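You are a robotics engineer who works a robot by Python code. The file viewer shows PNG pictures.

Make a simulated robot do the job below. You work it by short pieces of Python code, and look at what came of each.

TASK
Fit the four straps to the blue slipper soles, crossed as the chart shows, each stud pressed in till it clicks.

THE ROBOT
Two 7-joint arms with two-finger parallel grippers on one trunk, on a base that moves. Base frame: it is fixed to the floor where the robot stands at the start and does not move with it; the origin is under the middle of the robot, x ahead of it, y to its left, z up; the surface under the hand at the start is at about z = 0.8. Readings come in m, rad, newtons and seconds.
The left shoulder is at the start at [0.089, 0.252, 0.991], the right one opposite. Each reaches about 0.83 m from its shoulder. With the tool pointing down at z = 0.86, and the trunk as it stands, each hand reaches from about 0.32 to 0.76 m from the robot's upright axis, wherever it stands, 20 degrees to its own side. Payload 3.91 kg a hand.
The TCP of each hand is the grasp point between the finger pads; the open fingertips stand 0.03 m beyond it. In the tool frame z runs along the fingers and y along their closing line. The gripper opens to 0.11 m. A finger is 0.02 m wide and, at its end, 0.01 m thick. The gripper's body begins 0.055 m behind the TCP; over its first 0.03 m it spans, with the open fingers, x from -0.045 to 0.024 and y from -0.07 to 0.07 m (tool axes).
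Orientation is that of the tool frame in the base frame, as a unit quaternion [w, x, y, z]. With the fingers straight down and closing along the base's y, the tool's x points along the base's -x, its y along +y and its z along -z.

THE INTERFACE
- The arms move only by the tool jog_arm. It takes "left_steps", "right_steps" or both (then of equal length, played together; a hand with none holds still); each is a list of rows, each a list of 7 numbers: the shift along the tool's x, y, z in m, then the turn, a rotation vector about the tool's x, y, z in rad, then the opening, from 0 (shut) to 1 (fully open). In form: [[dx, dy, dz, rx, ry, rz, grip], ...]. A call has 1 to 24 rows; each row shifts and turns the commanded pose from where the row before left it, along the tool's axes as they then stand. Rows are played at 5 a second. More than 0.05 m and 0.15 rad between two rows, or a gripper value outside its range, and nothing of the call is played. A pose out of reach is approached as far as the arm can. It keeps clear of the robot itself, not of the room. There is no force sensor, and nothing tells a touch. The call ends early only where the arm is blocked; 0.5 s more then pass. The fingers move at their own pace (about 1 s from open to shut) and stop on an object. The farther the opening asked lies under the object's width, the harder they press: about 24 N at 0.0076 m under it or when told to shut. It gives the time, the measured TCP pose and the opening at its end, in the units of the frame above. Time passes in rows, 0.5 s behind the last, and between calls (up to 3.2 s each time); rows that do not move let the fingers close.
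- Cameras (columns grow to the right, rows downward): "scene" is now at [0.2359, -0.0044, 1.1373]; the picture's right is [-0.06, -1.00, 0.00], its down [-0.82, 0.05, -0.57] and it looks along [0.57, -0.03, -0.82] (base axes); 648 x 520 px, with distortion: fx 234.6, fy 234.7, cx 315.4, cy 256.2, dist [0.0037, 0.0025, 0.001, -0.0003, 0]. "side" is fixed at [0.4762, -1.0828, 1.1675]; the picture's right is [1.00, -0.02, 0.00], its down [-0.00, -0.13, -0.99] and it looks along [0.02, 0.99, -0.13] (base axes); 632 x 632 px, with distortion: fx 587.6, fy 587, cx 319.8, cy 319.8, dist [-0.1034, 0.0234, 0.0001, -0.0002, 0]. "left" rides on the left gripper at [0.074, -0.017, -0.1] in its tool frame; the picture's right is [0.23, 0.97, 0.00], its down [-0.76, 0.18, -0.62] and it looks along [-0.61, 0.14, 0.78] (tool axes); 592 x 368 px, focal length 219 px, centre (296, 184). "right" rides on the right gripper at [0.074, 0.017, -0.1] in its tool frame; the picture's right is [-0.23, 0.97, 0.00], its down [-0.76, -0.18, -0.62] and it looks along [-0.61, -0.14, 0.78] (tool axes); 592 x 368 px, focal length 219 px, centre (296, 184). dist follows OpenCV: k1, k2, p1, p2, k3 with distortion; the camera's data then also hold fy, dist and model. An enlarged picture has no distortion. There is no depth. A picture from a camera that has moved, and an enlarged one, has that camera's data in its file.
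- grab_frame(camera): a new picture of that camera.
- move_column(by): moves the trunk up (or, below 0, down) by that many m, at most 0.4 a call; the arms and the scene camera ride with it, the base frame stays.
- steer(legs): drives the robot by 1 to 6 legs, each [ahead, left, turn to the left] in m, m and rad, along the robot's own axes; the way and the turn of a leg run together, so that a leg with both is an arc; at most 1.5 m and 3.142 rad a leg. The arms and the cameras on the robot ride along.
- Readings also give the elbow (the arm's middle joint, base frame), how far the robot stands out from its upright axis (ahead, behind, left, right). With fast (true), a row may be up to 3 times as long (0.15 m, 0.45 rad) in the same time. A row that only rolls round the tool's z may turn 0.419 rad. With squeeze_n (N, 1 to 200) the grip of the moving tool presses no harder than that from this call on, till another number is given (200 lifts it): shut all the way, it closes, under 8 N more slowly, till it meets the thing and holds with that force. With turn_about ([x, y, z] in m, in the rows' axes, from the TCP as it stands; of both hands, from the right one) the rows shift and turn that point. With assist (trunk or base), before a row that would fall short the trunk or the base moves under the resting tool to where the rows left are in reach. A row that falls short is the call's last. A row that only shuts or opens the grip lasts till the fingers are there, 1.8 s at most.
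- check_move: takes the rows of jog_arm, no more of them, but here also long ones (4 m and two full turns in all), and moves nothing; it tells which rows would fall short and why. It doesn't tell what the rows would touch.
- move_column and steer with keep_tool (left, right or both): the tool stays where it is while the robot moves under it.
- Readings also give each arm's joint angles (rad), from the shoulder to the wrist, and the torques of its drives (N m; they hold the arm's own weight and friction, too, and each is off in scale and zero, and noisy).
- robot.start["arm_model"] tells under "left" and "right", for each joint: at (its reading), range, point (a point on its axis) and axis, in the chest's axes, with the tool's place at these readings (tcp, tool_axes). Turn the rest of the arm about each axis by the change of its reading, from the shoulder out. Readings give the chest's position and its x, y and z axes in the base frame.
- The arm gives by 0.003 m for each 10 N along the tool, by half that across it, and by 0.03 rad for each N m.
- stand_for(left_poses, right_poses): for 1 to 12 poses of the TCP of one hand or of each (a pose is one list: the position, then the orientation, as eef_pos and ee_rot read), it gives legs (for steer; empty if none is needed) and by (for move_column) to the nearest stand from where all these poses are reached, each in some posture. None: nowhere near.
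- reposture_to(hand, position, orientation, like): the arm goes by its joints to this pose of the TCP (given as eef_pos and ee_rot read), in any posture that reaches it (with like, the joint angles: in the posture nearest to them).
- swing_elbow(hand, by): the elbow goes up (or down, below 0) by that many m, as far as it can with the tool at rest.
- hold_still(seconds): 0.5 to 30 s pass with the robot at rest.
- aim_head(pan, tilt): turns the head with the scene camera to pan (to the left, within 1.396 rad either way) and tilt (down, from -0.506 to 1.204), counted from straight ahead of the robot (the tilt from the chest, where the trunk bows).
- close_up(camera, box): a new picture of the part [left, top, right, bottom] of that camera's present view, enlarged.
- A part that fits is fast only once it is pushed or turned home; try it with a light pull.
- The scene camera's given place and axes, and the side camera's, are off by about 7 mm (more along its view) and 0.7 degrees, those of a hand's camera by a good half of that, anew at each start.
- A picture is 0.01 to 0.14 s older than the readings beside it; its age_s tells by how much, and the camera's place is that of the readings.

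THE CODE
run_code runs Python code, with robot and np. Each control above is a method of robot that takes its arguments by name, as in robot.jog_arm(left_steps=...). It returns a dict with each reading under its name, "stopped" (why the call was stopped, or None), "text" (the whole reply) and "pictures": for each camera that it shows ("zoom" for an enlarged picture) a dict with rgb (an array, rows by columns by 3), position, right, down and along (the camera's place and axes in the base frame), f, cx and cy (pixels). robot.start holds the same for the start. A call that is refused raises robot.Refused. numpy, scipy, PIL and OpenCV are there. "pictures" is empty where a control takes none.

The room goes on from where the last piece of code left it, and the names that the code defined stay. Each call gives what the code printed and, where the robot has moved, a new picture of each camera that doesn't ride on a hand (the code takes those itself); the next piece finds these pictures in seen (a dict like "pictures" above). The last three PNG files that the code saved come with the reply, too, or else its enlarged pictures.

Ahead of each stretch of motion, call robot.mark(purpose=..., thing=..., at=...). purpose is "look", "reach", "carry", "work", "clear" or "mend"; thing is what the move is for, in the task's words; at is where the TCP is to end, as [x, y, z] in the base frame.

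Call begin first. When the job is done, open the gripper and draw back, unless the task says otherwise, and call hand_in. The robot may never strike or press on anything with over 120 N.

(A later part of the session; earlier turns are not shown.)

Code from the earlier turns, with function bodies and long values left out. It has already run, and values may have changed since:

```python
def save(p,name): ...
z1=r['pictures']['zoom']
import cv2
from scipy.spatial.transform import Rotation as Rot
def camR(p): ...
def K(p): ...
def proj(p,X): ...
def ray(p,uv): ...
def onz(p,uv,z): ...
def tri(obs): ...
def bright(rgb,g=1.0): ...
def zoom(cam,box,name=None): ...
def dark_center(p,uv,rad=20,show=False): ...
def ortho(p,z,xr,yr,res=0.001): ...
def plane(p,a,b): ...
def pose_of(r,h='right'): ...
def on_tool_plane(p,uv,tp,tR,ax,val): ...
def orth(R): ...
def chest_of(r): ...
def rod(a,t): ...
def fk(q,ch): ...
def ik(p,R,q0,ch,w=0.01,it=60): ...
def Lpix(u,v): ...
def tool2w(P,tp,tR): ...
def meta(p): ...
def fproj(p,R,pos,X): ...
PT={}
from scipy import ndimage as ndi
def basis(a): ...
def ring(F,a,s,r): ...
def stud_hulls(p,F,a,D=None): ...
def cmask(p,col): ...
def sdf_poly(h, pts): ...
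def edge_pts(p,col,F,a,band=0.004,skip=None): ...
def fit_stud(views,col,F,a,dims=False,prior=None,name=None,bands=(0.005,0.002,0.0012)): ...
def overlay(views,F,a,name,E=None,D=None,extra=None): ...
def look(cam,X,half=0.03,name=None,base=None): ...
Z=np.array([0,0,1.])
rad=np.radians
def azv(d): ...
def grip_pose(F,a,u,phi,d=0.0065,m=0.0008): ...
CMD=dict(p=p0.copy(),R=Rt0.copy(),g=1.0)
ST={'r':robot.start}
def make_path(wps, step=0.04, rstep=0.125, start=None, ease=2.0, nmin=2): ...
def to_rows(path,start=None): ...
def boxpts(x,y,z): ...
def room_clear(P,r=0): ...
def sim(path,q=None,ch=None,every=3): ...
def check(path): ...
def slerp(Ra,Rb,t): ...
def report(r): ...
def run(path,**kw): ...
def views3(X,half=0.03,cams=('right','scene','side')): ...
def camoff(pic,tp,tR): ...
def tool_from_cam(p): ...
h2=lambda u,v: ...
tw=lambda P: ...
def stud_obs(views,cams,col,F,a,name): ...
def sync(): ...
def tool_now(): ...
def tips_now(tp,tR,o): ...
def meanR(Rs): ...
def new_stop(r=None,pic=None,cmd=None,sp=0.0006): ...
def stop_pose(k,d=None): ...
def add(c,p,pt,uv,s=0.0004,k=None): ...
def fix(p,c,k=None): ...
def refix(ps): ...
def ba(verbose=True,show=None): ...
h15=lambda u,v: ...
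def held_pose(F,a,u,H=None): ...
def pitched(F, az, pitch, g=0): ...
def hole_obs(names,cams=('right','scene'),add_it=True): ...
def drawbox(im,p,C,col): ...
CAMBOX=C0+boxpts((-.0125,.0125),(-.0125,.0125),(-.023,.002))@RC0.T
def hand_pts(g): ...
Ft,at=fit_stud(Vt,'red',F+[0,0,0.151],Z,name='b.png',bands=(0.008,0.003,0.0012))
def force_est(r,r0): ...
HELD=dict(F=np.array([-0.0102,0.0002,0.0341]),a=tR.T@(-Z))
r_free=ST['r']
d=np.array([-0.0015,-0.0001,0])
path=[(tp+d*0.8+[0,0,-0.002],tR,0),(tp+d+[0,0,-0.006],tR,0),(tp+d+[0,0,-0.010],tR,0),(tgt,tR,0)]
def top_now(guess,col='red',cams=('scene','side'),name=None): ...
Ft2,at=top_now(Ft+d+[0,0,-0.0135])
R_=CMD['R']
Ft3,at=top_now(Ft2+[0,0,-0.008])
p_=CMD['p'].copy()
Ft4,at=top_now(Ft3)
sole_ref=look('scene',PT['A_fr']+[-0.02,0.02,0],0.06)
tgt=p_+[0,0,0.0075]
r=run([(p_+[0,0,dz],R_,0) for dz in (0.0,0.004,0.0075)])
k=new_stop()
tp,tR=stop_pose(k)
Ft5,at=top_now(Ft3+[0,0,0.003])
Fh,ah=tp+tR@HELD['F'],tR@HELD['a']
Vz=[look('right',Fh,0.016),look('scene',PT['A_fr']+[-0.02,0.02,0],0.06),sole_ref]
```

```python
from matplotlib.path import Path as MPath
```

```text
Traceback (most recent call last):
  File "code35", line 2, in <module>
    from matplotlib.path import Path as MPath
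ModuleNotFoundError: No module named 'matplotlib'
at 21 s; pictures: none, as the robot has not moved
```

```python
zf=fix(z1,'scene'); res_=0.0005; xr=(0.3,0.64); yr=(-0.03,0.29)
o=ortho(zf,0.8175,xr,yr,res_).astype(float); 
o0=cv2.GaussianBlur(o,(0,0),1); blue=(o0[...,2]>o0[...,0]*1.15+2)
lab,n=ndi.label(~ndi.binary_dilation(blue,iterations=1))
OUT={};H0={}
for s in 'AB':
    c=np.mean([PT[s+'_'+h] for h in('fl','fr','rl','rr')],0); l=lab[int((xr[1]-c[0])/res_),int((yr[1]-c[1])/res_)]
    m=ndi.binary_dilation(ndi.binary_fill_holes(lab==l),iterations=4)
    cs,_=cv2.findContours(m.astype(np.uint8),cv2.RETR_EXTERNAL,cv2.CHAIN_APPROX_NONE); c_=cs[0].reshape(-1,2)[::12]
    OUT[s]=np.stack([xr[1]-c_[:,1]*res_,yr[1]-c_[:,0]*res_],1); H0[s]={h:PT[s+'_'+h].copy() for h in('fl','fr','rl','rr')}
    print(s,len(c_),OUT[s].min(0),OUT[s].max(0))
SOLE={s:(np.eye(2),np.zeros(2)) for s in 'AB'}
def hole(s,h): R,t=SOLE[s]; return np.r_[R@H0[s][h][:2]+t,0.8175]
def rect(x0,x1,y0,y1): return np.array([[x0,y0],[x1,y0],[x1,y1],[x0,y1]])
PRISM=dict(insole=(rect(.33,.59,-.185,-.095),.817),sandal=(rect(.31,.59,-.53,-.2),.828),band=(rect(.46,.535,-.53,-.2),.869),rack=(rect(.66,.725,-.18,.09),.826),
           Y2=(rect(.31,.535,-.051,-.037),.814),Y1=(rect(.52,.74,.29,.307),.814),strip=(rect(.66,.75,-.47,-.27),.81))
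CURVES={}
def prism_d(P,poly,top):
    c=poly.astype(np.float32).reshape(-1,1,2); d=np.array([-cv2.pointPolygonTest(c,(float(x),float(y)),True) for x,y in P[:,:2]]); dz=P[:,2]-top
    return np.where((d>0)&(dz>0),np.hypot(d,dz),np.maximum(d,dz))
def edges(C,n=5):
    return np.vstack([np.linspace(C[i],C[j],n) for i in range(8) for j in range(i) if bin(i^j).count('1')==1])
def hand_pts(g):
    h=g*0.055; f=[]
    for s in(-1,1): f+=[edges(boxpts((-.01,.01),(s*h,s*(h+.01)),(.03,.002)),3),edges(boxpts((-.0105,.0105),(s*h,s*(h+.015)),(.002,-.055)),5)]
    return dict(finger=np.vstack(f),body=np.vstack([edges(boxpts((-.024,.024),(-.052,.052),(-.055,-.1)),7),edges(boxpts((-.045,-.024),(-.015,.015),(-.059,-.095)),4)]),cam=edges(CAMBOX,3))
def sim(path,q=None,ch=None,every=3,thr=0.02,gmin=0.115):
    q=np.array(ST['r']['right_joint angles']) if q is None else q; ch=ch or chest_of(ST['r']); worst={}
    prs=dict(PRISM); prs.update({'sole'+s:(OUT[s]@SOLE[s][0].T+SOLE[s][1],0.8178) for s in 'AB'})
    for i,(p,R,g) in enumerate(path):
        q,e=ik(p,R,q,ch); _,_,pts,_=fk(q,ch)
        parts={k:(p+v@R.T,0) for k,v in hand_pts(max(g,gmin)).items()}
        parts['wrist']=(np.linspace(p-0.125*R[:,2],pts[5],3),0.045); parts['fore']=(np.linspace(pts[3],pts[5],8)[:-1],0.058); parts['upper']=(np.linspace(pts[1],pts[3],5),0.055)
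        for k,(P,r_) in parts.items():
            cl=room_clear(P,r_); low=P[P[:,2]<0.91+r_]
            if len(low):
                for n,(poly,top) in prs.items():
                    if low[:,2].min()-r_-top<0.04: cl[n]=prism_d(low,poly,top).min()-r_
            for n,(C,rc) in CURVES.items(): cl[n]=np.linalg.norm(P[:,None]-C[None],axis=2).min()-rc-r_
            for n,c in cl.items():
                if c<worst.get((k,n),(9,))[0]: worst[(k,n)]=(round(float(c),3),i)
        if every and (i%every==0 or i==len(path)-1 or e>2e-3): print(i,np.round(p,3),np.round(q,2),'el',np.round(pts[3],2),'wr',np.round(pts[5],2),'ERR %.3f'%e if e>2e-3 else '')
    print({k:v for k,v in worst.items() if v[0]<(thr if k[0] in('finger','body','cam') else 0.04)}); return q
F2=np.array([0.530,0.161,0.9718]); 
CURVES['up']=(np.linspace(hole('A','fr'),F2+[0,0,0.01],30),0.007)
p_=CMD['p'].copy(); R_=CMD['R']
pg2,Rg2=grip_pose(F2,Z,-azv(33),70,d=0.0098,m=0.0025)
def hand_at(tip,az,el,roll):
    # pointing azimuth az, pointing el degrees downward, roll 0 = camera on top, + = camera to the right
    z=np.cos(rad(el))*azv(az)-np.sin(rad(el))*Z; x0=np.sin(rad(el))*azv(az)+np.cos(rad(el))*Z; y0=np.cross(z,x0)
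    x=np.cos(rad(roll))*x0+np.sin(rad(roll))*y0; R=np.stack([x,np.cross(z,x),z],1); return np.array(tip)-0.03*z,R
pre2=pg2-0.035*azv(33)+[0,0,0.002]
print(np.round(hand_at([0,0,0],33,-20,180)[1]-Rg2,3))
wps=[(p_-0.03*azv(102)+[0,0,0.012],R_,0.32),hand_at([0.525,0.105,0.895],85,18,30)+(0.35,),hand_at([0.505,0.115,0.955],58,0,105)+(0.35,),(pre2,Rg2,0.35)]
path=make_path(wps,start=(p_+[0,0,-0.003],R_,0.3),rstep=0.145,ease=1.5); print(len(path)); qa=sim(path); check(path)
```

```text
A 220 [ 0.3005 -0.0295] [0.64 0.29]
B 93 [0.327 0.004] [0.5725 0.1015]
[[ 0. -0.  0.]
 [-0.  0.  0.]
 [-0. -0. -0.]]
27
0 [0.539 0.125 0.848] [ 2.04  0.25 -1.5   1.38 -0.85  0.78 -1.04] el [ 0.42 -0.31  0.94] wr [ 0.57 -0.04  0.93] 
3 [0.533 0.083 0.888] [ 2.13  0.44 -1.56  1.63 -0.82  0.58 -0.66] el [ 0.4  -0.37  0.97] wr [ 0.54 -0.09  0.96] 
6 [0.521 0.077 0.908] [ 2.25  0.52 -1.73  1.83 -0.79  0.21 -0.23] el [ 0.39 -0.39  1.  ] wr [ 0.5  -0.1   0.96] 
9 [0.509 0.078 0.927] [ 2.32  0.54 -1.82  1.98 -0.62 -0.13  0.  ] el [ 0.39 -0.4   1.02] wr [ 0.46 -0.1   0.95] 
12 [0.499 0.082 0.943] [ 2.31  0.52 -1.82  2.09 -0.4  -0.41  0.16] el [ 0.39 -0.39  1.02] wr [ 0.43 -0.09  0.95] 
15 [0.491 0.087 0.954] [ 2.23  0.49 -1.72  2.16 -0.22 -0.64  0.34] el [ 0.4  -0.38  1.  ] wr [ 0.4  -0.08  0.96] 
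18 [0.486 0.097 0.955] [ 2.03  0.44 -1.57  2.18 -0.21 -0.79  0.56] el [ 0.4  -0.37  0.94] wr [ 0.38 -0.06  0.94] 
21 [0.484 0.11  0.954] [ 1.76  0.32 -1.41  2.15 -0.41 -0.91  0.8 ] el [ 0.39 -0.33  0.86] wr [ 0.36 -0.03  0.92] 
24 [0.482 0.124 0.953] [ 1.51  0.16 -1.3   2.08 -0.67 -0.97  1.08] el [ 0.35 -0.28  0.79] wr [0.34 0.01 0.9 ] 
26 [0.482 0.13  0.952] [ 1.41  0.08 -1.26  2.03 -0.8  -0.98  1.22] el [ 0.33 -0.25  0.76] wr [0.33 0.03 0.89] 
{('finger', 'soleA'): (0.008, 0), ('finger', 'up'): (0.011, 0), ('body', 'soleA'): (0.017, 0), ('body', 'soleB'): (0.017, 0), ('cam', 'table'): (0.018, 26), ('fore', 'table'): (-0.098, 26), ('fore', 'band'): (0.011, 0), ('upper', 'table'): (-0.095, 26), ('upper', 'band'): (0.014, 20), ('fore', 'insole'): (-0.064, 25), ('fore', 'sandal'): (-0.099, 24), ('fore', 'soleA'): (-0.02, 26), ('fore', 'soleB'): (-0.003, 26), ('upper', 'sandal'): (-0.096, 24), ('cam', 'soleA'): (0.002, 26), ('cam', 'soleB'): (0.006, 24), ('fore', 'Y2'): (-0.021, 26), ('upper', 'insole'): (0.01, 26), ('wrist', 'soleA'): (0.024, 26), ('wrist', 'soleB'): (0.024, 26)}
every row is in reach
at 21 s; pictures: scene, side
```

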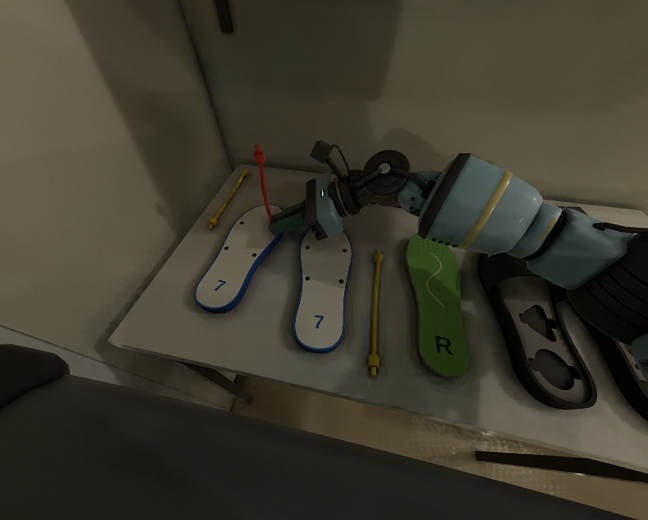

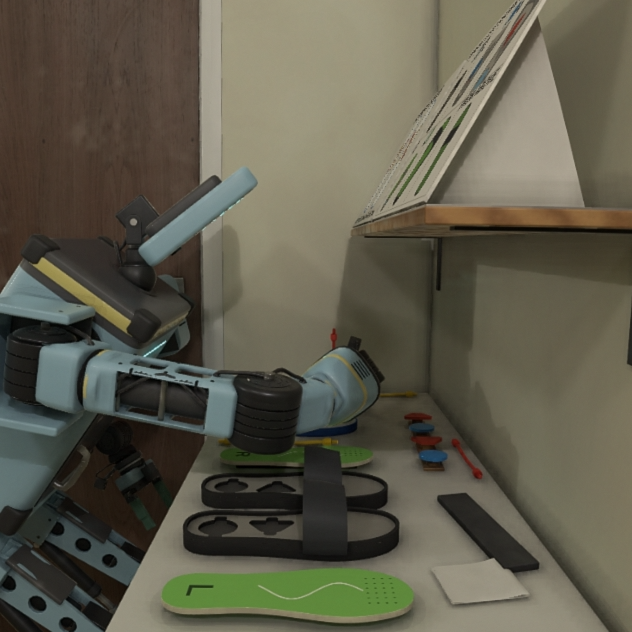

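```python
# left sole outline: mirror of the right one, set on its own holes
def rigid2(P,Q):
    a,b=P.mean(0),Q.mean(0); u,s,vt=np.linalg.svd((Q-b).T@(P-a)); R=u@np.diag([1,np.linalg.det(u@vt)])@vt; return R,b-R@a
M=np.array([1,-1]); Pm=np.array([H0['B'][h][:2]*M for h in('fr','fl','rr','rl')]); Qm=np.array([H0['A'][h][:2] for h in('fl','fr','rl','rr')])
Rm,tm=rigid2(Pm,Qm); print(np.round((Pm@Rm.T+tm-Qm)*1000,1)); OUT['A']=(OUT['B']*M)@Rm.T+tm; print(OUT['A'].min(0),OUT['A'].max(0))
def swing(q,by,ch=None):
    ch=ch or chest_of(ST['r']); p,R,pts,axs=fk(q,ch); z0=pts[3][2]
    for i in range(400):
        a,B,pts,axs=fk(q,ch); J=np.r_[np.cross(axs,a-pts).T,axs.T]; n=np.linalg.svd(J)[2][-1]
        dz=(np.cross(axs[:3],pts[3]-pts[:3]).T@n[:3])[2]; need=z0+by-pts[3][2]
        if abs(need)<0.002: break
        q,_=ik(p,R,q+0.02*n*np.sign(dz*need),ch)
    return q
def bend_pose(F1,al,th,ell=0.122,extra=0.0):
    t=max(rad(th),1e-4); u=azv(al)
    E=F1+Z*0.016+u*(ell*(1-np.cos(t))/t+extra)+Z*ell*np.sin(t)/t; a=u*np.sin(t)+Z*np.cos(t)
    return E+0.016*a,a
def bend_wp(F1,al,th,psi,H,ell=0.122,extra=0.0,dz=0):
    # psi: azimuth of the fingers; the hand side u is kept square to the stud
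    F,a=bend_pose(F1,al,th,ell,extra); return F,a
def in_tool(p,R,F,a): return dict(F=R.T@(F-p),a=R.T@a)
H2=in_tool(pg2,Rg2,F2,Z)
def bend_path(F1,al,psi0,psi1,H,ths,ell=0.122,g=0):
    # hand azimuth psi0 at the start, psi1 at 180 degrees; twist spread evenly
    n=np.cross(Z,azv(al)); u0=-azv(psi0); uE=Rot.from_rotvec(n*np.pi).apply(u0); u1=-azv(psi1)
    tw=np.arctan2(np.cross(uE,u1)@(-Z),uE@u1); out=[]
    for th in ths:
        F,a=bend_pose(F1,al,th,ell); u=Rot.from_rotvec(a*tw*th/180).apply(Rot.from_rotvec(n*rad(th)).apply(u0)); out.append(held_pose(F,a,u,H)+(g,))
    return out,np.degrees(tw)
q_now=np.array(ST['r']['right_joint angles'])
wps=[(p_-0.03*azv(102)+[0,0,0.014],R_,0.32),hand_at([0.535,0.095,0.90],96,14,45)+(0.35,),hand_at([0.525,0.095,0.955],84,-2,135)+(0.35,),hand_at([0.505,0.115,0.97],58,-13,176)+(0.35,),(pre2,Rg2,0.35)]
path=make_path(wps,start=(p_+[0,0,-0.003],R_,0.3),rstep=0.145,ease=1.5); print(len(path)); qa=sim(path)
al=np.degrees(np.arctan2(*(hole('A','rl')-hole('A','fr'))[1::-1])); print(al)
bw,tw_=bend_path(hole('A','fr'),al,33,52,H2,[20,45,70,95,120,145,180]); print('twist',tw_)
pb=make_path(bw,start=(pg2,Rg2,0),rstep=0.14); CURVES.clear(); print(len(pb)); qb=sim(pb,ik(pg2,Rg2,qa,chest_of(ST['r']))[0])
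```

```text
[[ 0.   0. ]
 [ 0.   0. ]
 [ 0.  -0. ]
 [-0.1 -0. ]]
[0.35673788 0.14807874] [0.60239704 0.24450396]
29
0 [0.539 0.126 0.849] [ 2.04  0.25 -1.5   1.38 -0.85  0.78 -1.04] el [ 0.42 -0.3   0.94] wr [ 0.57 -0.04  0.93] 
3 [0.541 0.077 0.888] [ 2.07  0.4  -1.48  1.5  -0.72  0.76 -0.79] el [ 0.4  -0.36  0.95] wr [ 0.57 -0.1   0.96] 
6 [0.539 0.067 0.903] [ 2.07  0.47 -1.51  1.59 -0.59  0.64 -0.48] el [ 0.4  -0.38  0.96] wr [ 0.56 -0.11  0.95] 
9 [0.536 0.066 0.92 ] [ 2.07  0.51 -1.52  1.64 -0.43  0.54 -0.21] el [ 0.39 -0.39  0.96] wr [ 0.55 -0.12  0.95] 
12 [0.533 0.065 0.933] [ 2.08  0.53 -1.54  1.68 -0.26  0.47  0.06] el [ 0.39 -0.39  0.96] wr [ 0.54 -0.12  0.95] 
15 [0.529 0.065 0.944] [ 2.09  0.55 -1.56  1.74 -0.08  0.38  0.31] el [ 0.39 -0.4   0.96] wr [ 0.53 -0.12  0.95] 
18 [0.523 0.065 0.953] [ 2.08  0.57 -1.55  1.83  0.11  0.23  0.53] el [ 0.38 -0.41  0.96] wr [ 0.51 -0.12  0.95] 
21 [0.507 0.072 0.96 ] [ 1.84  0.56 -1.33  2.    0.24 -0.1   0.62] el [ 0.37 -0.4   0.9 ] wr [ 0.46 -0.11  0.94] 
24 [0.49  0.089 0.963] [ 1.42  0.33 -1.    2.14  0.06 -0.49  0.7 ] el [ 0.33 -0.33  0.78] wr [ 0.39 -0.07  0.92] 
27 [0.483 0.126 0.953] [ 1.02 -0.11 -0.92  2.06 -0.61 -0.62  0.66] el [ 0.23 -0.19  0.7 ] wr [0.34 0.02 0.89] 
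28 [0.482 0.13  0.952] [ 0.97 -0.15 -0.92  2.03 -0.71 -0.6   0.67] el [ 0.22 -0.18  0.69] wr [0.33 0.03 0.89] 
{('finger', 'soleA'): (0.009, 0), ('finger', 'up'): (0.011, 0), ('body', 'soleB'): (0.017, 0), ('cam', 'table'): (0.018, 28), ('fore', 'table'): (-0.167, 28), ('fore', 'band'): (0.006, 21), ('upper', 'table'): (-0.164, 28), ('upper', 'band'): (0.029, 0), ('cam', 'soleB'): (0.011, 26), ('fore', 'insole'): (-0.06, 25), ('fore', 'sandal'): (-0.087, 24), ('fore', 'Y2'): (-0.037, 27), ('fore', 'soleB'): (-0.011, 28), ('upper', 'insole'): (0.028, 26), ('upper', 'sandal'): (-0.075, 24), ('wrist', 'soleB'): (0.024, 28)}
131.12078403880787
twist -2.7584319223842835
25
0 [0.511 0.151 0.949] [ 1.03 -0.2  -0.89  1.9  -0.73 -0.54  0.7 ] el [ 0.23 -0.16  0.7 ] wr [0.36 0.05 0.88] 
3 [0.499 0.167 0.945] [ 1.17 -0.08 -1.01  1.88 -0.73 -0.53  0.53] el [ 0.27 -0.2   0.72] wr [0.37 0.05 0.88] 
6 [0.486 0.182 0.936] [ 1.35  0.03 -1.16  1.88 -0.69 -0.54  0.34] el [ 0.32 -0.23  0.75] wr [0.37 0.04 0.87] 
9 [0.475 0.194 0.922] [ 1.56  0.11 -1.34  1.88 -0.61 -0.58  0.12] el [ 0.36 -0.26  0.8 ] wr [0.38 0.04 0.87] 
12 [0.467 0.203 0.905] [ 1.79  0.15 -1.54  1.89 -0.48 -0.63 -0.11] el [ 0.4  -0.27  0.86] wr [0.38 0.04 0.88] 
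15 [0.463 0.208 0.886] [ 2.03  0.13 -1.73  1.9  -0.34 -0.7  -0.34] el [ 0.42 -0.26  0.93] wr [0.38 0.04 0.89] 
18 [0.462 0.209 0.867] [ 2.26  0.06 -1.91  1.9  -0.18 -0.77 -0.57] el [ 0.42 -0.24  1.  ] wr [0.37 0.04 0.9 ] 
21 [0.464 0.207 0.85 ] [ 2.47 -0.06 -2.07  1.9  -0.02 -0.84 -0.78] el [ 0.41 -0.2   1.06] wr [0.36 0.05 0.9 ] 
24 [0.467 0.203 0.84 ] [ 2.59 -0.17 -2.16  1.9   0.1  -0.88 -0.92] el [ 0.4  -0.17  1.1 ] wr [0.36 0.06 0.9 ] 
{('finger', 'table'): (0.018, 24), ('body', 'table'): (0.016, 24), ('cam', 'table'): (0.009, 3), ('cam', 'soleB'): (-0.002, 6), ('wrist', 'table'): (0.024, 7), ('wrist', 'soleB'): (0.008, 6), ('fore', 'table'): (-0.156, 0), ('fore', 'insole'): (-0.072, 7), ('fore', 'sandal'): (-0.095, 8), ('fore', 'band'): (-0.001, 13), ('fore', 'Y2'): (-0.06, 1), ('fore', 'soleB'): (-0.029, 1), ('upper', 'table'): (-0.153, 0), ('upper', 'insole'): (-0.008, 5), ('upper', 'sandal'): (-0.092, 8), ('upper', 'band'): (0.002, 13), ('body', 'soleA'): (0.013, 22), ('finger', 'soleA'): (0.002, 24)}
at 21 s; pictures: none, as the robot has not moved
```

```python
ch=chest_of(ST['r'])
def trace(path,q):
    E=[]
    for p,R,g in path: q,e=ik(p,R,q,ch); E.append(np.r_[fk(q,ch)[2][3],e])
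    return q,np.array(E)
start=(p_+[0,0,-0.003],R_,0.3)
varA=[(p_-0.03*azv(102)+[0,0,0.012],R_,0.32),hand_at([0.525,0.105,0.895],85,18,30)+(0.35,),hand_at([0.505,0.115,0.955],58,0,105)+(0.35,),(pre2,Rg2,0.35)]
varB=wps
varC=[(p_-0.03*azv(102)+[0,0,0.012],R_,0.32),hand_at([0.52,0.11,0.895],70,18,10)+(0.35,),hand_at([0.50,0.13,0.955],42,0,70)+(0.35,),(pre2,Rg2,0.35)]
for nm,w in (('A',varA),('B',varB),('C',varC)):
    pa=make_path(w,start=start,rstep=0.145,ease=1.5)
    for by in (0.1,0.15,0.2):
        q,E=trace(pa,swing(q_now,by)); print(nm,by,len(pa),'zmax',E[:,2].max().round(2),'end',np.round(E[-1],2),np.round(q,2))
qs=ik(pg2,Rg2,qa,ch)[0]
for z0 in (0.93,0.96,1.0):
    q0=swing(qs,z0-fk(qs,ch)[2][3][2]); q,E=trace(pb,q0); print(z0,np.round(q0,2),np.round(E[::6,:3],2).tolist(),np.round(q,2),E[:,3].max())
ck=robot.check_move(right_steps=to_rows([(p_+[0,0,0.01],R_,0)])); print({k:v for k,v in ck.items() if k!='pictures'})
```

```text
A 0.1 27 zmax 1.07 end [ 0.14 -0.11  0.69  0.  ] [ 0.73 -0.37 -0.76  2.03 -0.37 -0.42  0.08]
A 0.15 27 zmax 1.12 end [ 0.14 -0.11  0.69  0.  ] [ 0.72 -0.37 -0.75  2.03 -0.35 -0.42  0.05]
A 0.2 27 zmax 1.16 end [ 0.41 -0.27  0.9   0.  ] [ 1.93  0.13 -1.69  2.03  2.47  1.36 -1.48]
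B 0.1 29 zmax 1.06 end [ 0.42 -0.26  0.93  0.  ] [ 2.04  0.11 -1.78  2.03  2.52  1.43 -1.38]
B 0.15 29 zmax 1.12 end [ 0.42 -0.23  1.02  0.  ] [ 2.33  0.02 -2.01  2.03  2.68  1.6  -1.1 ]
B 0.2 29 zmax 1.15 end [ 0.41 -0.21  1.06  0.  ] [ 2.45 -0.05 -2.1   2.03  2.77  1.66 -0.97]
C 0.1 29 zmax 1.07 end [ 0.2  -0.16  0.69  0.  ] [ 0.92 -0.2  -0.88  2.03 -0.66 -0.56  0.57]
C 0.15 29 zmax 1.11 end [ 0.13 -0.11  0.7   0.  ] [ 0.71 -0.39 -0.74  2.03 -0.31 -0.41 -0.01]
C 0.2 29 zmax 1.15 end [ 0.28 -0.22  0.72  0.  ] [ 1.21 -0.   -1.1   2.03  2.34  0.82 -2.13]
0.93 [ 2.03  0.08 -1.75  1.9  -0.62 -1.34  1.8 ] [[0.42, -0.25, 0.93], [0.42, -0.23, 1.01], [0.4, -0.19, 1.09], [0.34, -0.11, 1.16], [0.34, -0.11, 1.16]] [ 2.87 -0.38 -2.36  1.9   0.03 -0.86 -0.44] 4.2719321964421644e-05
0.96 [ 2.13  0.06 -1.84  1.9  -0.57 -1.4   1.89] [[0.42, -0.24, 0.96], [0.42, -0.21, 1.03], [0.39, -0.17, 1.11], [0.35, -0.12, 1.16], [0.34, -0.11, 1.16]] [ 2.87 -0.39 -2.36  1.9   0.02 -0.86 -0.43] 4.2112219333931117e-05
1.0 [ 2.26  0.01 -1.95  1.9  -0.49 -1.47  2.01] [[0.42, -0.23, 1.0], [0.41, -0.19, 1.07], [0.37, -0.13, 1.14], [0.34, -0.11, 1.16], [0.34, -0.11, 1.16]] [ 2.87 -0.39 -2.36  1.9   0.02 -0.86 -0.42] 4.165154103986898e-05
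{'stopped': None, 'text': 'every row is in reach', 'every row is in reach': ''}
at 21 s; pictures: scene, side
```

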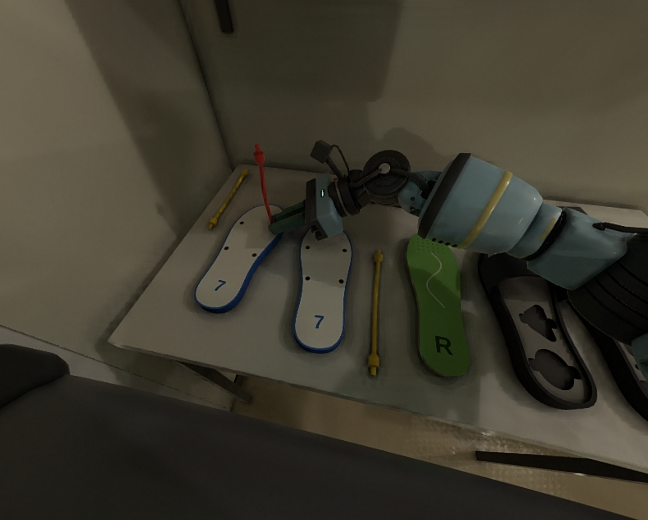

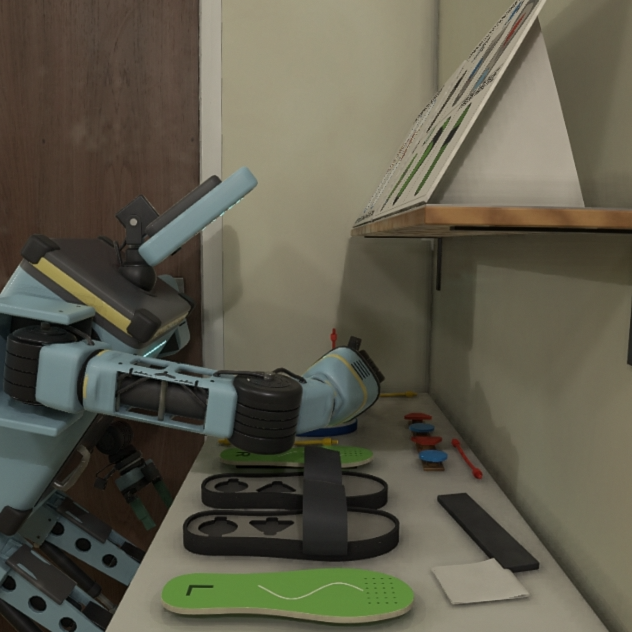

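```python
def jsim(qa,qb,g,n=24,ch=None,every=4):
    ch=ch or chest_of(ST['r']); worst={}
    prs=dict(PRISM); prs.update({'sole'+s:(OUT[s]@SOLE[s][0].T+SOLE[s][1],0.8178) for s in 'AB'})
    for i,t in enumerate(np.linspace(0,1,n+1)):
        q=qa+(qb-qa)*t; p,R,pts,_=fk(q,ch)
        parts={k:(p+v@R.T,0) for k,v in hand_pts(max(g,.115)).items()}
        parts['wrist']=(np.linspace(p-0.125*R[:,2],pts[5],3),0.045); parts['fore']=(np.linspace(pts[3],pts[5],8)[:-1],0.058); parts['upper']=(np.linspace(pts[1],pts[3],5),0.055)
        for k,(P,r_) in parts.items():
            cl=room_clear(P,r_); low=P[P[:,2]<0.91+r_]
            if len(low):
                for nn,(poly,top) in prs.items():
                    if low[:,2].min()-r_-top<0.04: cl[nn]=prism_d(low,poly,top).min()-r_
            for nn,(C,rc) in CURVES.items(): cl[nn]=np.linalg.norm(P[:,None]-C[None],axis=2).min()-rc-r_
            for nn,c in cl.items():
                if c<worst.get((k,nn),(9,))[0]: worst[(k,nn)]=(round(float(c),3),i)
        if every and i%every==0: print(i,np.round(p,3),'z',np.round(R[:,2],2),'el',np.round(pts[3],2),'wr',np.round(pts[5],2))
    print({k:v for k,v in worst.items() if v[0]<0.04})
CURVES['up']=(np.linspace(hole('A','fr'),F2+[0,0,0.01],30),0.007)
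back=[(p_-0.025*azv(102)+[0,0,0.01],R_,0.32),hand_at([0.535,0.085,0.92],95,20,5)+(0.35,)]
pa=make_path(back,start=start,step=0.035); qb_=sim(pa,every=2); print(len(pa))
pre3=pg2-0.05*azv(33)+[0,0,0.025]
qg=ik(pre3,Rg2,np.array([2.2,0.04,-1.9,2.0,-0.55,-1.42,1.95]),ch)[0]; qg=swing(qg,0.995-fk(qg,ch)[2][3][2]); print(np.round(qg,2))
jsim(qb_,qg,0.35)
pc=make_path([(pre2+0.01*azv(33),Rg2,.35),(pg2,Rg2,.35)],start=(pre3,Rg2,.35),step=0.02); qc=sim(pc,qg,every=2)
CURVES.clear(); qd=sim(pb,qc)
```

```text
0 [0.538 0.13  0.846] [ 2.03  0.24 -1.51  1.37 -0.85  0.77 -1.04] el [ 0.42 -0.3   0.94] wr [ 0.57 -0.04  0.93] 
2 [0.541 0.088 0.878] [ 2.07  0.36 -1.48  1.47 -0.82  0.8  -1.  ] el [ 0.41 -0.34  0.95] wr [ 0.57 -0.08  0.96] 
4 [0.538 0.06  0.923] [ 2.11  0.48 -1.45  1.62 -0.79  0.7  -0.87] el [ 0.4  -0.38  0.97] wr [ 0.56 -0.12  0.99] 
5 [0.537 0.057 0.93 ] [ 2.12  0.5  -1.45  1.64 -0.79  0.68 -0.84] el [ 0.4  -0.39  0.97] wr [ 0.55 -0.12  1.  ] 
{('finger', 'soleA'): (0.005, 0), ('finger', 'up'): (0.01, 0), ('body', 'soleB'): (0.014, 0), ('fore', 'band'): (0.01, 0), ('upper', 'band'): (0.028, 0)}
6
[ 2.23  0.09 -1.86  2.11 -0.5  -1.55  1.86]
0 [0.537 0.057 0.93 ] z [-0.08  0.94 -0.34] el [ 0.4  -0.39  0.97] wr [ 0.55 -0.12  1.  ]
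4 [0.53  0.109 0.953] z [ 0.05  0.99 -0.16] el [ 0.4  -0.36  0.97] wr [ 0.52 -0.08  0.98]
8 [0.52  0.144 0.972] z [0.19 0.98 0.02] el [ 0.41 -0.34  0.98] wr [ 0.48 -0.04  0.97]
12 [0.509 0.162 0.985] z [0.34 0.93 0.16] el [ 0.42 -0.32  0.98] wr [ 0.44 -0.01  0.95]
16 [0.498 0.163 0.989] z [0.5  0.82 0.26] el [ 0.42 -0.3   0.98] wr [0.4  0.01 0.94]
20 [0.486 0.149 0.985] z [0.66 0.68 0.32] el [ 0.42 -0.28  0.99] wr [0.36 0.02 0.92]
24 [0.47  0.122 0.975] z [0.79 0.51 0.34] el [ 0.42 -0.25  0.99] wr [0.32 0.02 0.91]
{('finger', 'up'): (-0.005, 8), ('cam', 'soleB'): (0.029, 23)}
0 [0.471 0.123 0.971] [ 2.22  0.09 -1.87  2.1  -0.5  -1.55  1.86] el [ 0.42 -0.25  0.99] wr [0.32 0.03 0.91] 
2 [0.487 0.133 0.953] [ 2.19  0.07 -1.9   2.01 -0.54 -1.51  1.91] el [ 0.42 -0.25  0.98] wr [0.34 0.04 0.89] 
4 [0.509 0.147 0.95 ] [ 2.19  0.04 -1.89  1.91 -0.54 -1.45  1.94] el [ 0.42 -0.24  0.98] wr [0.36 0.05 0.88] 
5 [0.512 0.149 0.95 ] [ 2.19  0.04 -1.89  1.9  -0.53 -1.44  1.95] el [ 0.42 -0.24  0.98] wr [0.36 0.05 0.88] 
{('finger', 'up'): (0.012, 4), ('cam', 'table'): (0.016, 5), ('wrist', 'table'): (0.038, 5), ('fore', 'table'): (0.038, 4), ('wrist', 'soleB'): (0.022, 5), ('fore', 'Y2'): (0.035, 2), ('fore', 'soleB'): (0.022, 4)}
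0 [0.511 0.151 0.949] [ 2.2   0.03 -1.91  1.9  -0.54 -1.43  1.93] el [ 0.42 -0.23  0.98] wr [0.36 0.05 0.88] 
3 [0.499 0.167 0.945] [ 2.31 -0.01 -2.03  1.88 -0.57 -1.4   1.73] el [ 0.42 -0.22  1.02] wr [0.37 0.05 0.88] 
6 [0.486 0.182 0.936] [ 2.43 -0.07 -2.15  1.88 -0.58 -1.35  1.51] el [ 0.41 -0.2   1.05] wr [0.37 0.04 0.87] 
9 [0.475 0.194 0.922] [ 2.56 -0.15 -2.27  1.88 -0.56 -1.29  1.29] el [ 0.4  -0.18  1.09] wr [0.38 0.04 0.87] 
12 [0.467 0.203 0.905] [ 2.69 -0.24 -2.37  1.89 -0.5  -1.22  1.07] el [ 0.38 -0.15  1.12] wr [0.38 0.04 0.88] 
15 [0.463 0.208 0.886] [ 2.83 -0.36 -2.45  1.9  -0.42 -1.13  0.86] el [ 0.35 -0.12  1.15] wr [0.38 0.04 0.89] 
18 [0.462 0.209 0.867] [ 2.86 -0.37 -2.43  1.9  -0.32 -0.99  0.44] el [ 0.34 -0.11  1.16] wr [0.37 0.04 0.9 ] 
21 [0.464 0.207 0.85 ] [ 2.87 -0.38 -2.39  1.9  -0.14 -0.88 -0.06] el [ 0.34 -0.11  1.16] wr [0.36 0.05 0.9 ] 
24 [0.467 0.203 0.84 ] [ 2.87 -0.39 -2.36  1.9   0.03 -0.86 -0.44] el [ 0.34 -0.11  1.16] wr [0.36 0.06 0.9 ] 
{('finger', 'table'): (0.018, 24), ('body', 'table'): (0.016, 24), ('cam', 'table'): (0.009, 3), ('cam', 'soleB'): (-0.002, 6), ('wrist', 'table'): (0.024, 7), ('wrist', 'soleB'): (0.008, 6), ('fore', 'table'): (0.035, 2), ('fore', 'Y2'): (0.037, 6), ('fore', 'soleB'): (0.019, 2), ('body', 'soleA'): (0.013, 22), ('finger', 'soleA'): (0.002, 24)}
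at 21 s; pictures: none, as the robot has not moved
```

```python
CURVES['up']=(np.linspace(hole('A','fr'),F2+[0,0,0.01],30),0.007)
for tip,az,el,ro in (([0.515,0.09,0.925],70,12,35),([0.505,0.10,0.945],58,5,70)):
    back=[(p_-0.025*azv(102)+[0,0,0.01],R_,0.32),hand_at([0.533,0.10,0.885],90,21,10)+(0.35,),hand_at(tip,az,el,ro)+(0.35,)]
    pa=make_path(back,start=start,step=0.035,rstep=0.14); qb_=sim(pa,every=3); print(len(pa))
    jsim(qb_,qg,0.35,every=6)
def bend_path(F1,al,psi0,psi1,H,ths,ell=0.122,g=0,al0=None,thm=110):
    n=np.cross(Z,azv(al)); u0=-azv(psi0); uE=Rot.from_rotvec(n*np.pi).apply(u0); u1=-azv(psi1)
    tw=np.arctan2(np.cross(uE,u1)@(-Z),uE@u1); out=[]
    for th in ths:
        s=min(th/thm,1); a_=al if al0 is None else al0+(al-al0)*(1-(1-s)**1.5); n=np.cross(Z,azv(a_))
        F,a=bend_pose(F1,a_,th,ell); u=Rot.from_rotvec(a*tw*th/180).apply(Rot.from_rotvec(n*rad(th)).apply(u0)); out.append(held_pose(F,a,u,H)+(g,))
    return out,np.degrees(tw)
CURVES.clear()
bw,tw_=bend_path(hole('A','fr'),al,33,52,H2,[12,25,45,70,95,120,145,160],al0=60,thm=130)
pb=make_path(bw,start=(pg2,Rg2,0),rstep=0.14); print(len(pb)); qd=sim(pb,qc)
```

```text
0 [0.538 0.13  0.846] [ 2.03  0.24 -1.51  1.37 -0.85  0.77 -1.04] el [ 0.42 -0.3   0.94] wr [ 0.57 -0.04  0.93] 
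3 [0.536 0.078 0.887] [ 2.1   0.45 -1.53  1.63 -0.85  0.6  -0.79] el [ 0.4  -0.37  0.96] wr [ 0.55 -0.1   0.96] 
6 [0.523 0.066 0.916] [ 2.3   0.55 -1.75  1.87 -0.89  0.18 -0.32] el [ 0.39 -0.4   1.02] wr [ 0.5  -0.11  0.97] 
9 [0.507 0.062 0.931] [ 2.6   0.49 -2.1   2.05 -0.68 -0.29 -0.06] el [ 0.38 -0.39  1.1 ] wr [ 0.45 -0.11  0.97] 
10 [0.505 0.062 0.931] [ 2.61  0.49 -2.11  2.07 -0.65 -0.32 -0.05] el [ 0.38 -0.38  1.1 ] wr [ 0.44 -0.11  0.97] 
{('finger', 'soleA'): (0.006, 0), ('finger', 'up'): (0.01, 0), ('body', 'soleB'): (0.015, 0), ('fore', 'band'): (0.01, 0), ('upper', 'band'): (0.028, 0)}
11
0 [0.505 0.062 0.931] z [ 0.33  0.92 -0.21] el [ 0.38 -0.38  1.1 ] wr [ 0.44 -0.11  0.97]
6 [0.499 0.099 0.949] z [ 0.42  0.91 -0.  ] el [ 0.4  -0.35  1.08] wr [ 0.42 -0.07  0.95]
12 [0.491 0.12  0.964] z [0.53 0.83 0.18] el [ 0.41 -0.32  1.05] wr [ 0.39 -0.04  0.93]
18 [0.481 0.127 0.974] z [0.66 0.69 0.3 ] el [ 0.42 -0.29  1.02] wr [ 0.36 -0.    0.92]
24 [0.47  0.122 0.975] z [0.79 0.51 0.34] el [ 0.42 -0.25  0.99] wr [0.32 0.02 0.91]
{('finger', 'up'): (0.016, 12), ('cam', 'soleB'): (0.026, 23)}
0 [0.538 0.13  0.846] [ 2.03  0.24 -1.51  1.37 -0.85  0.77 -1.04] el [ 0.42 -0.3   0.94] wr [ 0.57 -0.04  0.93] 
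3 [0.535 0.074 0.891] [ 2.11  0.47 -1.55  1.66 -0.86  0.56 -0.74] el [ 0.4  -0.38  0.97] wr [ 0.54 -0.1   0.96] 
6 [0.522 0.072 0.919] [ 2.28  0.54 -1.75  1.87 -0.85  0.13 -0.29] el [ 0.39 -0.4   1.01] wr [ 0.49 -0.11  0.97] 
9 [0.508 0.073 0.938] [ 2.51  0.5  -2.    2.04 -0.6  -0.31 -0.04] el [ 0.38 -0.39  1.07] wr [ 0.45 -0.1   0.97] 
12 [0.494 0.074 0.947] [ 2.53  0.47 -2.    2.17 -0.32 -0.62  0.08] el [ 0.39 -0.38  1.08] wr [ 0.4  -0.09  0.97] 
14 [0.489 0.075 0.948] [ 2.5   0.46 -1.98  2.2  -0.25 -0.7   0.13] el [ 0.39 -0.37  1.07] wr [ 0.39 -0.09  0.96] 
{('finger', 'soleA'): (0.006, 0), ('finger', 'up'): (0.01, 0), ('body', 'soleB'): (0.015, 0), ('fore', 'band'): (0.01, 0), ('upper', 'band'): (0.028, 0)}
15
0 [0.489 0.075 0.948] z [ 0.53  0.84 -0.09] el [ 0.39 -0.37  1.07] wr [ 0.39 -0.09  0.96]
6 [0.492 0.094 0.953] z [0.61 0.79 0.02] el [ 0.4  -0.35  1.06] wr [ 0.38 -0.06  0.95]
12 [0.49  0.109 0.96 ] z [0.67 0.72 0.14] el [ 0.41 -0.32  1.04] wr [ 0.36 -0.03  0.93]
18 [0.482 0.118 0.968] z [0.73 0.63 0.25] el [ 0.42 -0.28  1.02] wr [ 0.34 -0.    0.92]
24 [0.47  0.122 0.975] z [0.79 0.51 0.34] el [ 0.42 -0.25  0.99] wr [0.32 0.02 0.91]
{('finger', 'up'): (0.024, 15), ('cam', 'soleB'): (0.025, 22)}
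24
0 [0.513 0.151 0.95 ] [ 2.2   0.04 -1.89  1.9  -0.49 -1.42  1.92] el [ 0.42 -0.24  0.98] wr [0.36 0.05 0.89] 
3 [0.518 0.173 0.952] [ 2.37  0.01 -1.87  1.91 -0.1  -1.27  1.65] el [ 0.42 -0.23  1.04] wr [0.36 0.06 0.94] 
6 [0.51  0.195 0.946] [ 2.55 -0.08 -1.94  1.87  0.13 -1.18  1.36] el [ 0.4  -0.2   1.09] wr [0.36 0.08 0.96] 
9 [0.496 0.209 0.933] [ 2.67 -0.17 -2.06  1.87  0.12 -1.13  1.16] el [ 0.38 -0.17  1.13] wr [0.35 0.08 0.95] 
12 [0.48  0.213 0.916] [ 2.75 -0.25 -2.2   1.89 -0.02 -1.12  1.01] el [ 0.37 -0.14  1.14] wr [0.35 0.07 0.93] 
15 [0.468 0.213 0.897] [ 2.81 -0.33 -2.34  1.91 -0.23 -1.12  0.89] el [ 0.35 -0.12  1.15] wr [0.36 0.06 0.9 ] 
18 [0.463 0.21  0.877] [ 2.87 -0.38 -2.44  1.9  -0.36 -1.07  0.68] el [ 0.34 -0.11  1.16] wr [0.37 0.04 0.89] 
21 [0.462 0.208 0.859] [ 2.89 -0.39 -2.42  1.91 -0.26 -0.94  0.25] el [ 0.34 -0.11  1.17] wr [0.37 0.05 0.9 ] 
23 [0.463 0.207 0.853] [ 2.89 -0.39 -2.41  1.9  -0.18 -0.9   0.07] el [ 0.34 -0.11  1.17] wr [0.37 0.05 0.9 ] 
{('cam', 'table'): (0.019, 0), ('wrist', 'table'): (0.039, 23), ('wrist', 'soleB'): (0.028, 0), ('fore', 'soleB'): (0.028, 0), ('body', 'soleA'): (0.016, 23), ('finger', 'soleA'): (0.013, 23)}
at 21 s; pictures: none, as the robot has not moved
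```

```python
robot.mark(purpose="clear", thing="red strap's first stud", at=[float(x) for x in pa[-1][0]])
path=[(p_+[0,0,-0.0025],R_,0),(p_+[0,0,-0.0025],R_,0.3)]+pa
r=run(path)
k=new_stop(cmd=None)
CURVES['up']=(np.linspace(hole('A','fr'),F2+[0,0,0.01],30),0.007)
jsim(np.array(r['right_joint angles']),qg,0.35,every=12)
b=look('scene',hole('A','fr')+[0,0,0.008],0.02,'a.png'); b2=look('side',hole('A','fr')+[0,0,0.008],0.02,'b.png')
F2,a2=top_now(F2,name='c.png')
```

```text
t 25.0 stopped None pos [0.4884, 0.0745, 0.9473] err mm [-0.8 -0.2 -0.3] rot err [ 0.004 -0.002 -0.   ] open 0.0385
 q [2.452, 0.475, -1.923, 2.206, -0.22, -0.698, 0.056] elbow [0.3902, -0.3793, 1.0575] tau [14.83, -0.64, 8.02, -1.32, -0.62, -0.36, -0.14] chest [0.0733, 0.0012, 1.0025]
0 [0.488 0.076 0.946] z [ 0.53  0.85 -0.08] el [ 0.39 -0.38  1.06] wr [ 0.39 -0.08  0.96]
12 [0.491 0.108 0.957] z [0.68 0.72 0.13] el [ 0.42 -0.32  1.03] wr [ 0.36 -0.03  0.93]
24 [0.47  0.123 0.972] z [0.79 0.51 0.34] el [ 0.42 -0.25  0.99] wr [0.32 0.03 0.91]
{('finger', 'up'): (0.023, 14), ('cam', 'table'): (0.038, 23), ('cam', 'soleB'): (0.022, 20)}
top [0.5308 0.1586 0.9713] [ 0.011 -0.013  1.   ]
at 25 s; pictures: scene, side, a.png, b.png, c.png
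```

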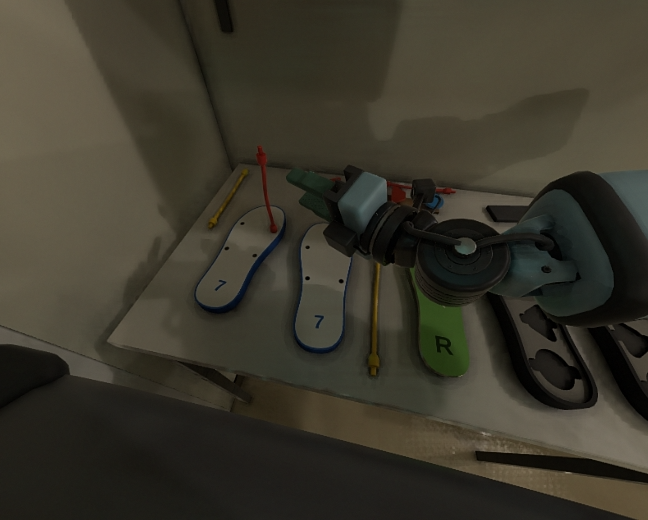

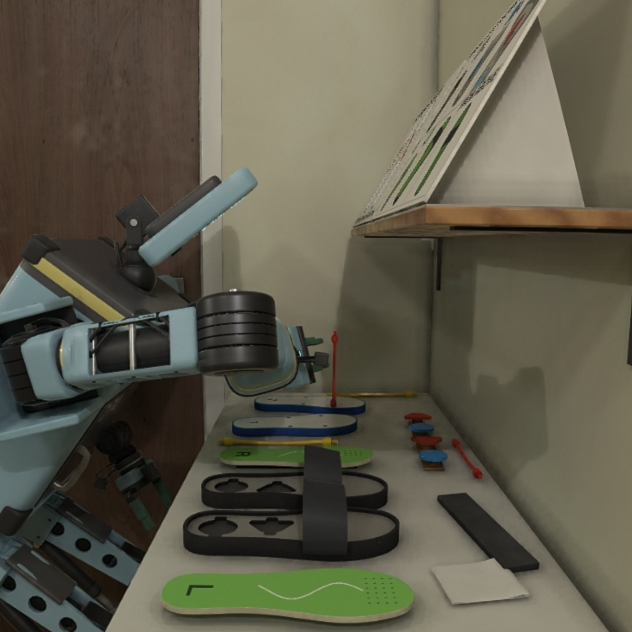

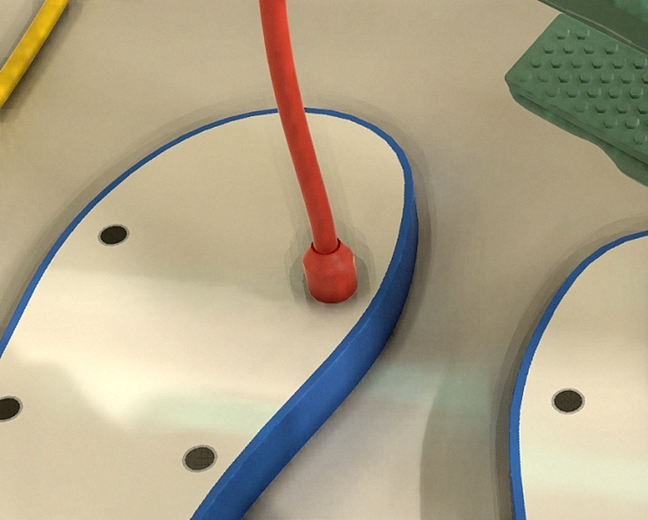

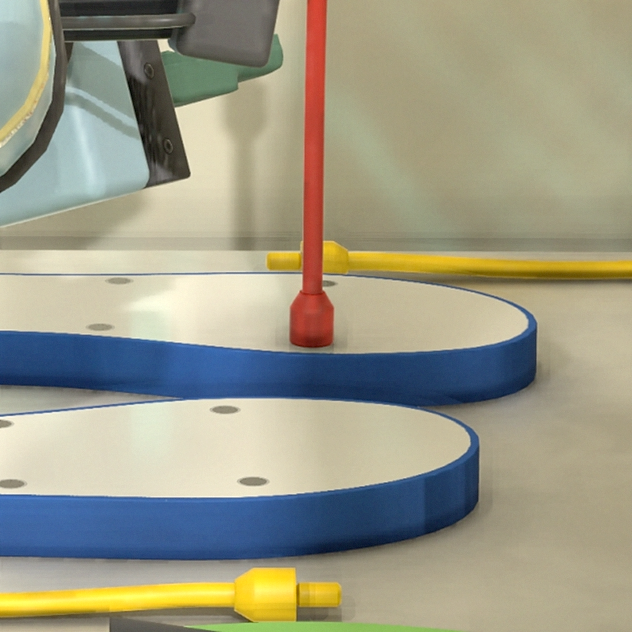

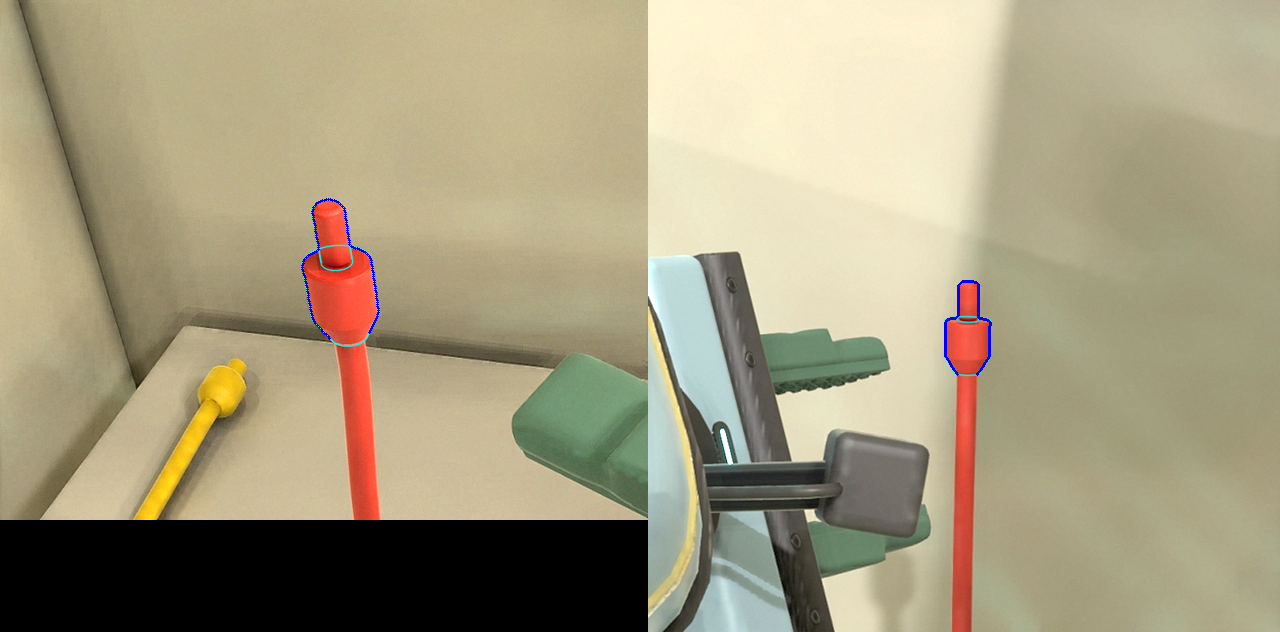

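```python
def quat(R): q=Rot.from_matrix(R).as_quat(); return [float(q[3]),float(q[0]),float(q[1]),float(q[2])]
def repost(p,R,like):
    r=robot.reposture_to(hand='right',position=[float(x) for x in p],orientation=quat(R),like=[float(x) for x in like]); ST['r']=r
    CMD.update(p=np.array(p,float),R=R.copy()); report(r); 
    if r['stopped']: print(r['text'])
    return r
pg2,Rg2=grip_pose(F2,Z,-azv(33),70,d=0.0098,m=0.0025)
pre3=pg2-0.045*azv(33)+[0,0,0.022]
ch=chest_of(ST['r']); qg=ik(pre3,Rg2,qg,ch)[0]; qg=swing(qg,0.975-fk(qg,ch)[2][3][2])
jsim(np.array(r['right_joint angles']),qg,0.35,every=0)
robot.mark(purpose="reach", thing="red strap's second stud", at=[float(x) for x in pre3])
r=repost(pre3,Rg2,qg); print(np.round(qg,3))
k=new_stop(cmd=CMD['p']); tp,tR=stop_pose(k)
V=views3(F2,0.035); overlay(V,F2,a2,'a.png',extra=tips_now(tp,tR,r['right_opening']))
```

```text
{('finger', 'up'): (0.021, 15), ('cam', 'table'): (0.037, 23), ('cam', 'soleB'): (0.021, 20)}
t 28.4 stopped None pos [0.4757, 0.123, 0.9708] err mm [ 0.9  0.8 -0.4] rot err [-0.001  0.003  0.004] open 0.0385
 q [2.529, -0.017, -2.065, 2.101, -0.309, -1.66, 2.161] elbow [0.4114, -0.2198, 1.0752] tau [13.96, 2.01, 6.59, -1.87, -0.81, -0.59, -0.17] chest [0.0753, 0.0, 0.9964]
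[ 2.174  0.114 -1.823  2.095 -0.527 -1.507  1.815]
at 28 s; pictures: scene, side, a.png
```

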